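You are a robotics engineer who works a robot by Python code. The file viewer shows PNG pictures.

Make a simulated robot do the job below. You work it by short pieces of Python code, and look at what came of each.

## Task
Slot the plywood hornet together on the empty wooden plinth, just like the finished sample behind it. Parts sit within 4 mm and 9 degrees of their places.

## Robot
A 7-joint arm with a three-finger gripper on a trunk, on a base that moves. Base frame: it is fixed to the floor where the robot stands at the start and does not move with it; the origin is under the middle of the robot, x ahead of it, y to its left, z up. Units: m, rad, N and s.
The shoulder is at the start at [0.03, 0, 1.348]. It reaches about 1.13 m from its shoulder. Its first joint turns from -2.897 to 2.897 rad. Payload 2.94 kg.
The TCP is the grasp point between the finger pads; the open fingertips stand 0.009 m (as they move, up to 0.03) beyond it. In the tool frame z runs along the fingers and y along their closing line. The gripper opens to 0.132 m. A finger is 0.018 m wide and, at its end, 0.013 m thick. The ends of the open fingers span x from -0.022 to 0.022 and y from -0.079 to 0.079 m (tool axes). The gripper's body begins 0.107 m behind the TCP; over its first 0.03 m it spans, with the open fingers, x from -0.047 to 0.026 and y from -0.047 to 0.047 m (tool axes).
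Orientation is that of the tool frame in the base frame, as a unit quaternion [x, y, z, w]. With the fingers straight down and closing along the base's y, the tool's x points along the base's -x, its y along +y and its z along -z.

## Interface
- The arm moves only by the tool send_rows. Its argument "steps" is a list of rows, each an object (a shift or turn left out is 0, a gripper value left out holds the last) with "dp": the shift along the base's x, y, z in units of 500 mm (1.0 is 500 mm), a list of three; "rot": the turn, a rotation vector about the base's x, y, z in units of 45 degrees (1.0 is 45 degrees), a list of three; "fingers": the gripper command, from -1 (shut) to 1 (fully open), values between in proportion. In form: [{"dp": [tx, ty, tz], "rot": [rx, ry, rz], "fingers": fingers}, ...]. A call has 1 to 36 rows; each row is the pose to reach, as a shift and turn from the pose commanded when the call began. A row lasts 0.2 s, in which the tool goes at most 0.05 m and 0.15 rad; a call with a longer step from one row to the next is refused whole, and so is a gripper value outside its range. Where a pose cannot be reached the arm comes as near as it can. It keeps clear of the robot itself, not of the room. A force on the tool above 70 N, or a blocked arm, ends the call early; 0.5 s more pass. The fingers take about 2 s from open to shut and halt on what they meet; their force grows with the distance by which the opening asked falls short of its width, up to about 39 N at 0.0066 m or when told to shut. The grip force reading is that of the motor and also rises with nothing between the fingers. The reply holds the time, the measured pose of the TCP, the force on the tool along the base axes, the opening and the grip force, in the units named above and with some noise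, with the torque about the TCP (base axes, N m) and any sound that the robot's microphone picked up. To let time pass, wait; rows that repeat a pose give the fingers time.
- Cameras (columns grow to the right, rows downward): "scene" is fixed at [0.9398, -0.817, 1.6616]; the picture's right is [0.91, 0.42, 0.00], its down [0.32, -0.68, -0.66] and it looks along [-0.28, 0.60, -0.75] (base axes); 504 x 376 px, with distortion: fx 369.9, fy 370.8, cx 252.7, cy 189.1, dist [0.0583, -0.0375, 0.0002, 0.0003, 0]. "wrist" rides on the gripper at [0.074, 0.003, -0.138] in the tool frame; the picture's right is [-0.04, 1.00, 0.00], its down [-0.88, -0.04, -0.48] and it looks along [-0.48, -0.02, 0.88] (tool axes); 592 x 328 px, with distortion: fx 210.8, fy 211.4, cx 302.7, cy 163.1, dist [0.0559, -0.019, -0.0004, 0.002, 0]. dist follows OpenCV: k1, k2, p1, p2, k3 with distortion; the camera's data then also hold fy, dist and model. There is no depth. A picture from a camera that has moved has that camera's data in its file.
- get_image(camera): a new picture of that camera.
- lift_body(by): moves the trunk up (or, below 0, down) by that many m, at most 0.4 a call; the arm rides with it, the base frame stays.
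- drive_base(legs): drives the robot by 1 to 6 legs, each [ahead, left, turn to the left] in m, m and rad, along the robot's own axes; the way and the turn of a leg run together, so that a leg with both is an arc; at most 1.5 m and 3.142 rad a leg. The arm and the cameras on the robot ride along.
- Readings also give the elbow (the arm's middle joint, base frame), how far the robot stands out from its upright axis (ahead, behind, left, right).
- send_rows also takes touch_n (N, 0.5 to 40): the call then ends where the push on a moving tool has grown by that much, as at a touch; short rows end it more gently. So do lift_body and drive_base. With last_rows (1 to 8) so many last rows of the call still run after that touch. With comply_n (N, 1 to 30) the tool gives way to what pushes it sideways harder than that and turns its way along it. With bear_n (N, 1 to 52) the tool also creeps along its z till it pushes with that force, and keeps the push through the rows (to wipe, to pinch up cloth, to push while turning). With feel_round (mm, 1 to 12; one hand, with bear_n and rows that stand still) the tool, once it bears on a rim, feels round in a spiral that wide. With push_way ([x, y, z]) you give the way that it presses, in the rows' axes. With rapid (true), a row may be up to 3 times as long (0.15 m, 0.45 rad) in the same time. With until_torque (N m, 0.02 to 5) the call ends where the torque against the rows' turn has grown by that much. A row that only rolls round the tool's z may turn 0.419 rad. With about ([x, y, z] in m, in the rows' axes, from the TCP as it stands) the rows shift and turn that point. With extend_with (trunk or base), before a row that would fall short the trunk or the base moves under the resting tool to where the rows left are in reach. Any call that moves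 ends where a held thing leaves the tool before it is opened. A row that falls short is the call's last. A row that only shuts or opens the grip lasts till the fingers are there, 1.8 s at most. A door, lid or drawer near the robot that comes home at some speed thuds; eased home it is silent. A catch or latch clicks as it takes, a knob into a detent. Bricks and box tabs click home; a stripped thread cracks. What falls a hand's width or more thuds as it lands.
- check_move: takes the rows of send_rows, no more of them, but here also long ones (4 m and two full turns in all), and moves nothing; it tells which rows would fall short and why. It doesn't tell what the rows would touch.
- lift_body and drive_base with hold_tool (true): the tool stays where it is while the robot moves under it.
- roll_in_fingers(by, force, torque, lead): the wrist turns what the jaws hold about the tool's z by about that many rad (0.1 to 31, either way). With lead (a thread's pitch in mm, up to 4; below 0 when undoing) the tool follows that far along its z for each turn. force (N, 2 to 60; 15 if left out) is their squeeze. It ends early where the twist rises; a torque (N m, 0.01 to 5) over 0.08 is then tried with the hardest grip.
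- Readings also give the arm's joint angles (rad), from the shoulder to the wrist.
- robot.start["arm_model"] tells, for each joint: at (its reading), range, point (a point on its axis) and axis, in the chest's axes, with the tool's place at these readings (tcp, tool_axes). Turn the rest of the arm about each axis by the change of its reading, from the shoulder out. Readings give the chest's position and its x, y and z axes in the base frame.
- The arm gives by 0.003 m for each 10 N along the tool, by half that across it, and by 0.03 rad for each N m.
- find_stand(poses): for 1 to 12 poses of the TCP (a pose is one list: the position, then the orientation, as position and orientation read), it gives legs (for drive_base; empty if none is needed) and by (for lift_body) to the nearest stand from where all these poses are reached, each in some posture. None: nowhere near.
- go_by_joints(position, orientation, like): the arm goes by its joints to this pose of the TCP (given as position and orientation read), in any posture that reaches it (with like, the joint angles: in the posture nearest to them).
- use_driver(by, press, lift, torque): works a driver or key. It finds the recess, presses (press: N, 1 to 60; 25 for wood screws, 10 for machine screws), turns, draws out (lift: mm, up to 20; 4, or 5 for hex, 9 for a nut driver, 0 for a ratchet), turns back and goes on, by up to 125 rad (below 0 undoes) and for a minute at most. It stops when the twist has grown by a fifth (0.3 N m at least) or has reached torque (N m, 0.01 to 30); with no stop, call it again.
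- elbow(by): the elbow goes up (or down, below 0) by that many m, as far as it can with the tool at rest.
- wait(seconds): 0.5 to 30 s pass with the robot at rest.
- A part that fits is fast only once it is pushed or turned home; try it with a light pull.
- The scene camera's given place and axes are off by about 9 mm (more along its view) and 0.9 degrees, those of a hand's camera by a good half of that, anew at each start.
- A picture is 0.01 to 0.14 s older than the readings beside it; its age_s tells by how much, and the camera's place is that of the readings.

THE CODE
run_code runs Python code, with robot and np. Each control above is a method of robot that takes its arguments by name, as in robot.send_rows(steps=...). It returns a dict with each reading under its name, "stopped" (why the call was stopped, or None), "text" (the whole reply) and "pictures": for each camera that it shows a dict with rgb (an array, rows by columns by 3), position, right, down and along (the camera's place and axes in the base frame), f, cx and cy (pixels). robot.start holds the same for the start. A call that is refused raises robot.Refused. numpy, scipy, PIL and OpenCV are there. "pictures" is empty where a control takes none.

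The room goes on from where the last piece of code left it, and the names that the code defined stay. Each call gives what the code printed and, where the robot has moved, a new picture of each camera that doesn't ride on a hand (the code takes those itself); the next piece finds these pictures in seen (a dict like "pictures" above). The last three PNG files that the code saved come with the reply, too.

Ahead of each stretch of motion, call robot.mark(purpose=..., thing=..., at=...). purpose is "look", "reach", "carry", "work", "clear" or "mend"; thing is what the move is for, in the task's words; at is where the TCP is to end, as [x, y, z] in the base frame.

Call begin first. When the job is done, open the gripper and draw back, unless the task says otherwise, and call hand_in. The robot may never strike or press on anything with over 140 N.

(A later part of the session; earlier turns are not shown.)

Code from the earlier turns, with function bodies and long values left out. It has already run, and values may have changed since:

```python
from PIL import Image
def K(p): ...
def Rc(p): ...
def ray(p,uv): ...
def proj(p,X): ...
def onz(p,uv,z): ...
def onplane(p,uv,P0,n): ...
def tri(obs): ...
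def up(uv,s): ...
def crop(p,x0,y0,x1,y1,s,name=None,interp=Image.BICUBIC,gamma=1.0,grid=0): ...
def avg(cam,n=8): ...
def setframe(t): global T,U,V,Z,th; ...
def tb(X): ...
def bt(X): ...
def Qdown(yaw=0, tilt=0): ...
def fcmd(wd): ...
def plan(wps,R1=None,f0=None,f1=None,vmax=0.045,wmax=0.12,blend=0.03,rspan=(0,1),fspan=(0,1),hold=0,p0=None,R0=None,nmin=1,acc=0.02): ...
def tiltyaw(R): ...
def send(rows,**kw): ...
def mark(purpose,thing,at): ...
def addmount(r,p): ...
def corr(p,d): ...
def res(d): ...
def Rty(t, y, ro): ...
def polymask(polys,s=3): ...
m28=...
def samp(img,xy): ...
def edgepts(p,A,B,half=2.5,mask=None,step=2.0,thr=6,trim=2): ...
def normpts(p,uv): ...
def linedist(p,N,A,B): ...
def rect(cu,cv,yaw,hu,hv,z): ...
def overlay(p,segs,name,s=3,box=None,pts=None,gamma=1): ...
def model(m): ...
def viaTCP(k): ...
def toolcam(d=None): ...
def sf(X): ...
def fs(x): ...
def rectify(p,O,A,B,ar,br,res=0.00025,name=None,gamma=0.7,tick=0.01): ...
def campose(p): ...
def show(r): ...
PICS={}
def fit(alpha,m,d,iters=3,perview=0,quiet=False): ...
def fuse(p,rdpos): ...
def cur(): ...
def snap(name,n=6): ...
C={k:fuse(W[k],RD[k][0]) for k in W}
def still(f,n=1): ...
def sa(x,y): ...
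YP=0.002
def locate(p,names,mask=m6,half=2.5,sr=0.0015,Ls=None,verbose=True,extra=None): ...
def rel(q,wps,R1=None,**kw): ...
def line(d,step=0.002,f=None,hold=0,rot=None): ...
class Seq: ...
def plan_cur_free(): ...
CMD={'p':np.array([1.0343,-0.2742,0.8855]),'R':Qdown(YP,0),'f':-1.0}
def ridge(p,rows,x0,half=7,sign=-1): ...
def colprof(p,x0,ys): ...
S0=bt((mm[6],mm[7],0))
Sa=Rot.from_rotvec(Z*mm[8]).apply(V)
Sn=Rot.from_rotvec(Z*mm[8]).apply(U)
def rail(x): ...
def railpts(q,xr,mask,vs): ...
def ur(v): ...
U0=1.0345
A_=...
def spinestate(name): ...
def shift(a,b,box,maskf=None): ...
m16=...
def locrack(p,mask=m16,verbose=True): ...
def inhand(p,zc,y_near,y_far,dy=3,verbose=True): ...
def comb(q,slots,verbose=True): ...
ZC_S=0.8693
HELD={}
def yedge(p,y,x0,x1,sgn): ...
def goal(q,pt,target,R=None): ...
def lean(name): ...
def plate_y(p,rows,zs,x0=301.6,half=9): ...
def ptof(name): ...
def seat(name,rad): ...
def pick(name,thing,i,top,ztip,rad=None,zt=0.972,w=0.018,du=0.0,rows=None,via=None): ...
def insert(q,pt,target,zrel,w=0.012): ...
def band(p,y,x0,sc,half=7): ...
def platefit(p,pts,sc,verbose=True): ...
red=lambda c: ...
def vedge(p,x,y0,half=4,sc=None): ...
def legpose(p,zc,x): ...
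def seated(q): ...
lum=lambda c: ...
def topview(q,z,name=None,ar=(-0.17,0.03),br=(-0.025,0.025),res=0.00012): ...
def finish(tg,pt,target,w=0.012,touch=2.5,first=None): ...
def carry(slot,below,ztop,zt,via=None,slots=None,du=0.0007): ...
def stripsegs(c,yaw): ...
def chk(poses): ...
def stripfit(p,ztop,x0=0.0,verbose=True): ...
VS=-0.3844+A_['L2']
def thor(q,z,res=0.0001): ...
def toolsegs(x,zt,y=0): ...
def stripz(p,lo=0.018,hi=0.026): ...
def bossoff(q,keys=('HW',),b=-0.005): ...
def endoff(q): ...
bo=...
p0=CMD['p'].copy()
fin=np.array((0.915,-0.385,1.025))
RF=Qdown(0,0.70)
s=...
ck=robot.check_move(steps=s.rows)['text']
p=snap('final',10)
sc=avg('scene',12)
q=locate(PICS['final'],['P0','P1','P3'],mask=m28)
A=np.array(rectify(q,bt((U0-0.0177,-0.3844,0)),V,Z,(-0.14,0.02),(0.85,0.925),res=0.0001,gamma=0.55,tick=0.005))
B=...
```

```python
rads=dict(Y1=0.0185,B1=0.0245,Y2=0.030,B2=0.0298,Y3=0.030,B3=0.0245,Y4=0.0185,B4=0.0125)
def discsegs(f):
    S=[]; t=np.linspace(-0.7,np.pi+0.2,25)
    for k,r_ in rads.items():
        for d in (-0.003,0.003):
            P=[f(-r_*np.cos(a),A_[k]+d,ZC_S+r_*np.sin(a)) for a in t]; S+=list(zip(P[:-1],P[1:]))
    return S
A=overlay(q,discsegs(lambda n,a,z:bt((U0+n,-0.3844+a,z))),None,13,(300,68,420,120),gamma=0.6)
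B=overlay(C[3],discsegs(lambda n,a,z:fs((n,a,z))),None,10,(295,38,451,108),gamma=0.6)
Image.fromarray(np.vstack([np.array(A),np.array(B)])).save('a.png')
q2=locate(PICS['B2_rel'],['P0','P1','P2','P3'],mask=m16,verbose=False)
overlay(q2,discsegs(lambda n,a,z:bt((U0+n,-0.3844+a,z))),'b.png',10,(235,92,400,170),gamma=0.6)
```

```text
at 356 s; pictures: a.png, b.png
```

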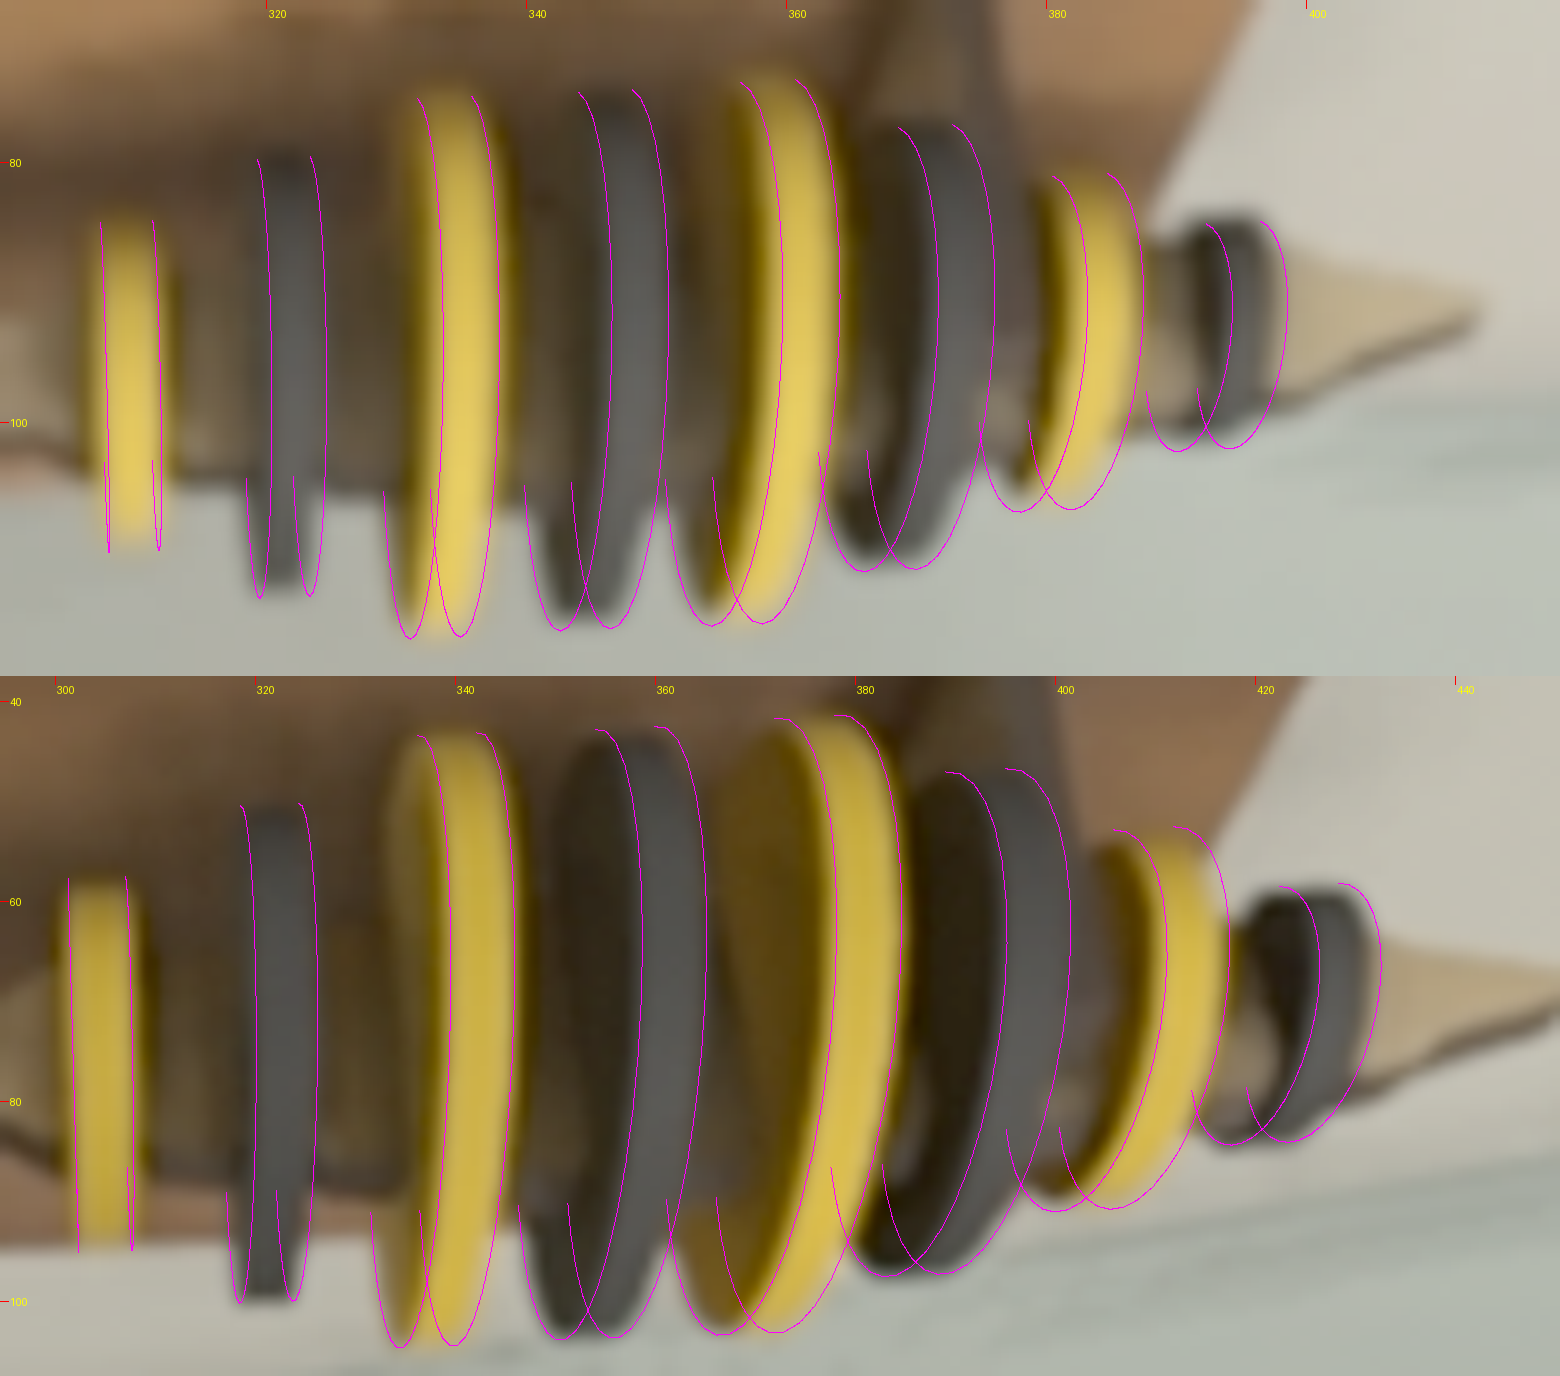

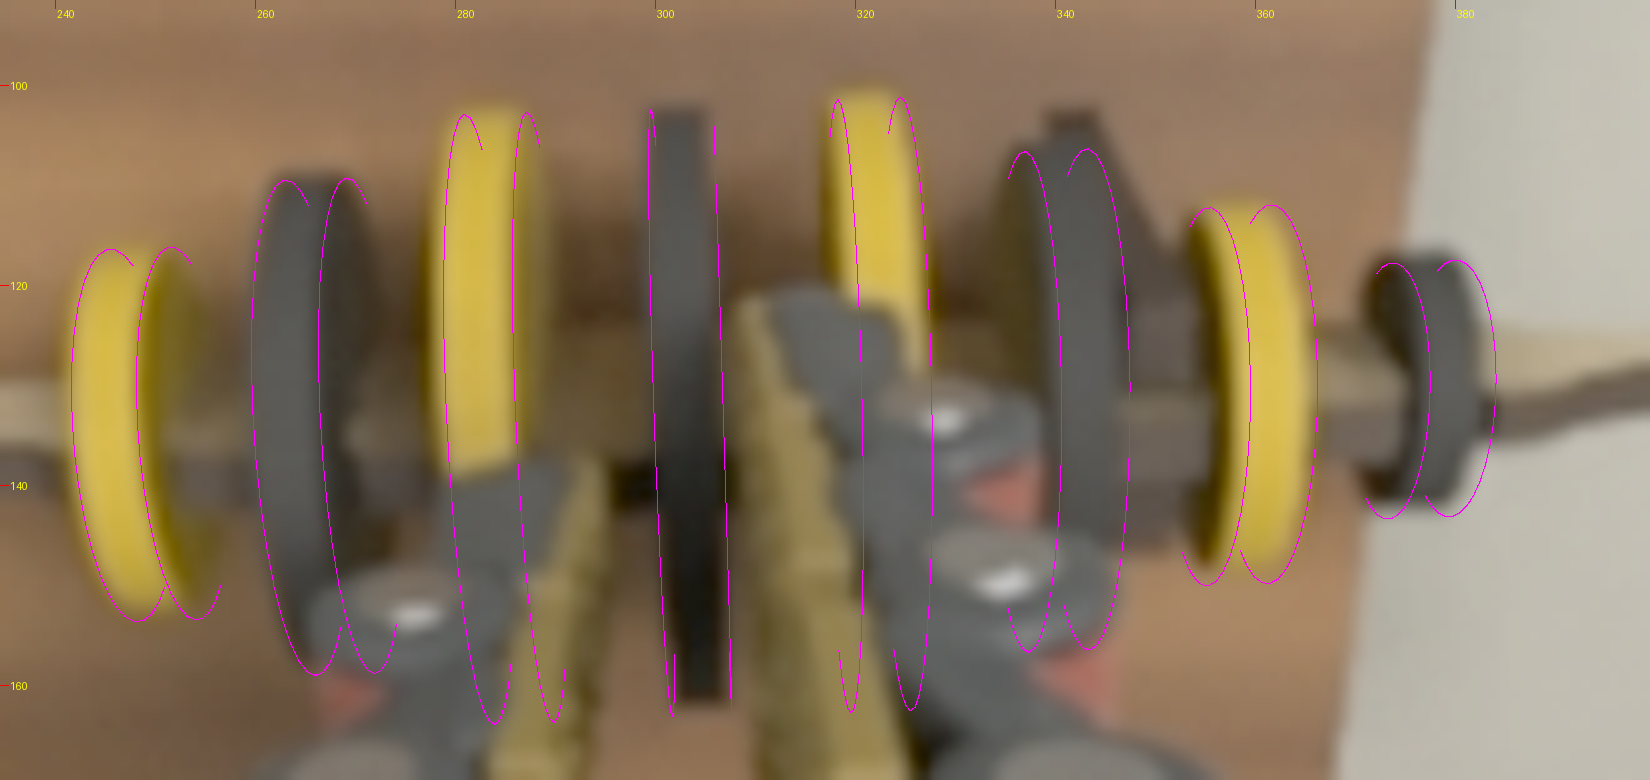

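Request:
hand_in()

```text
Handed in.
```

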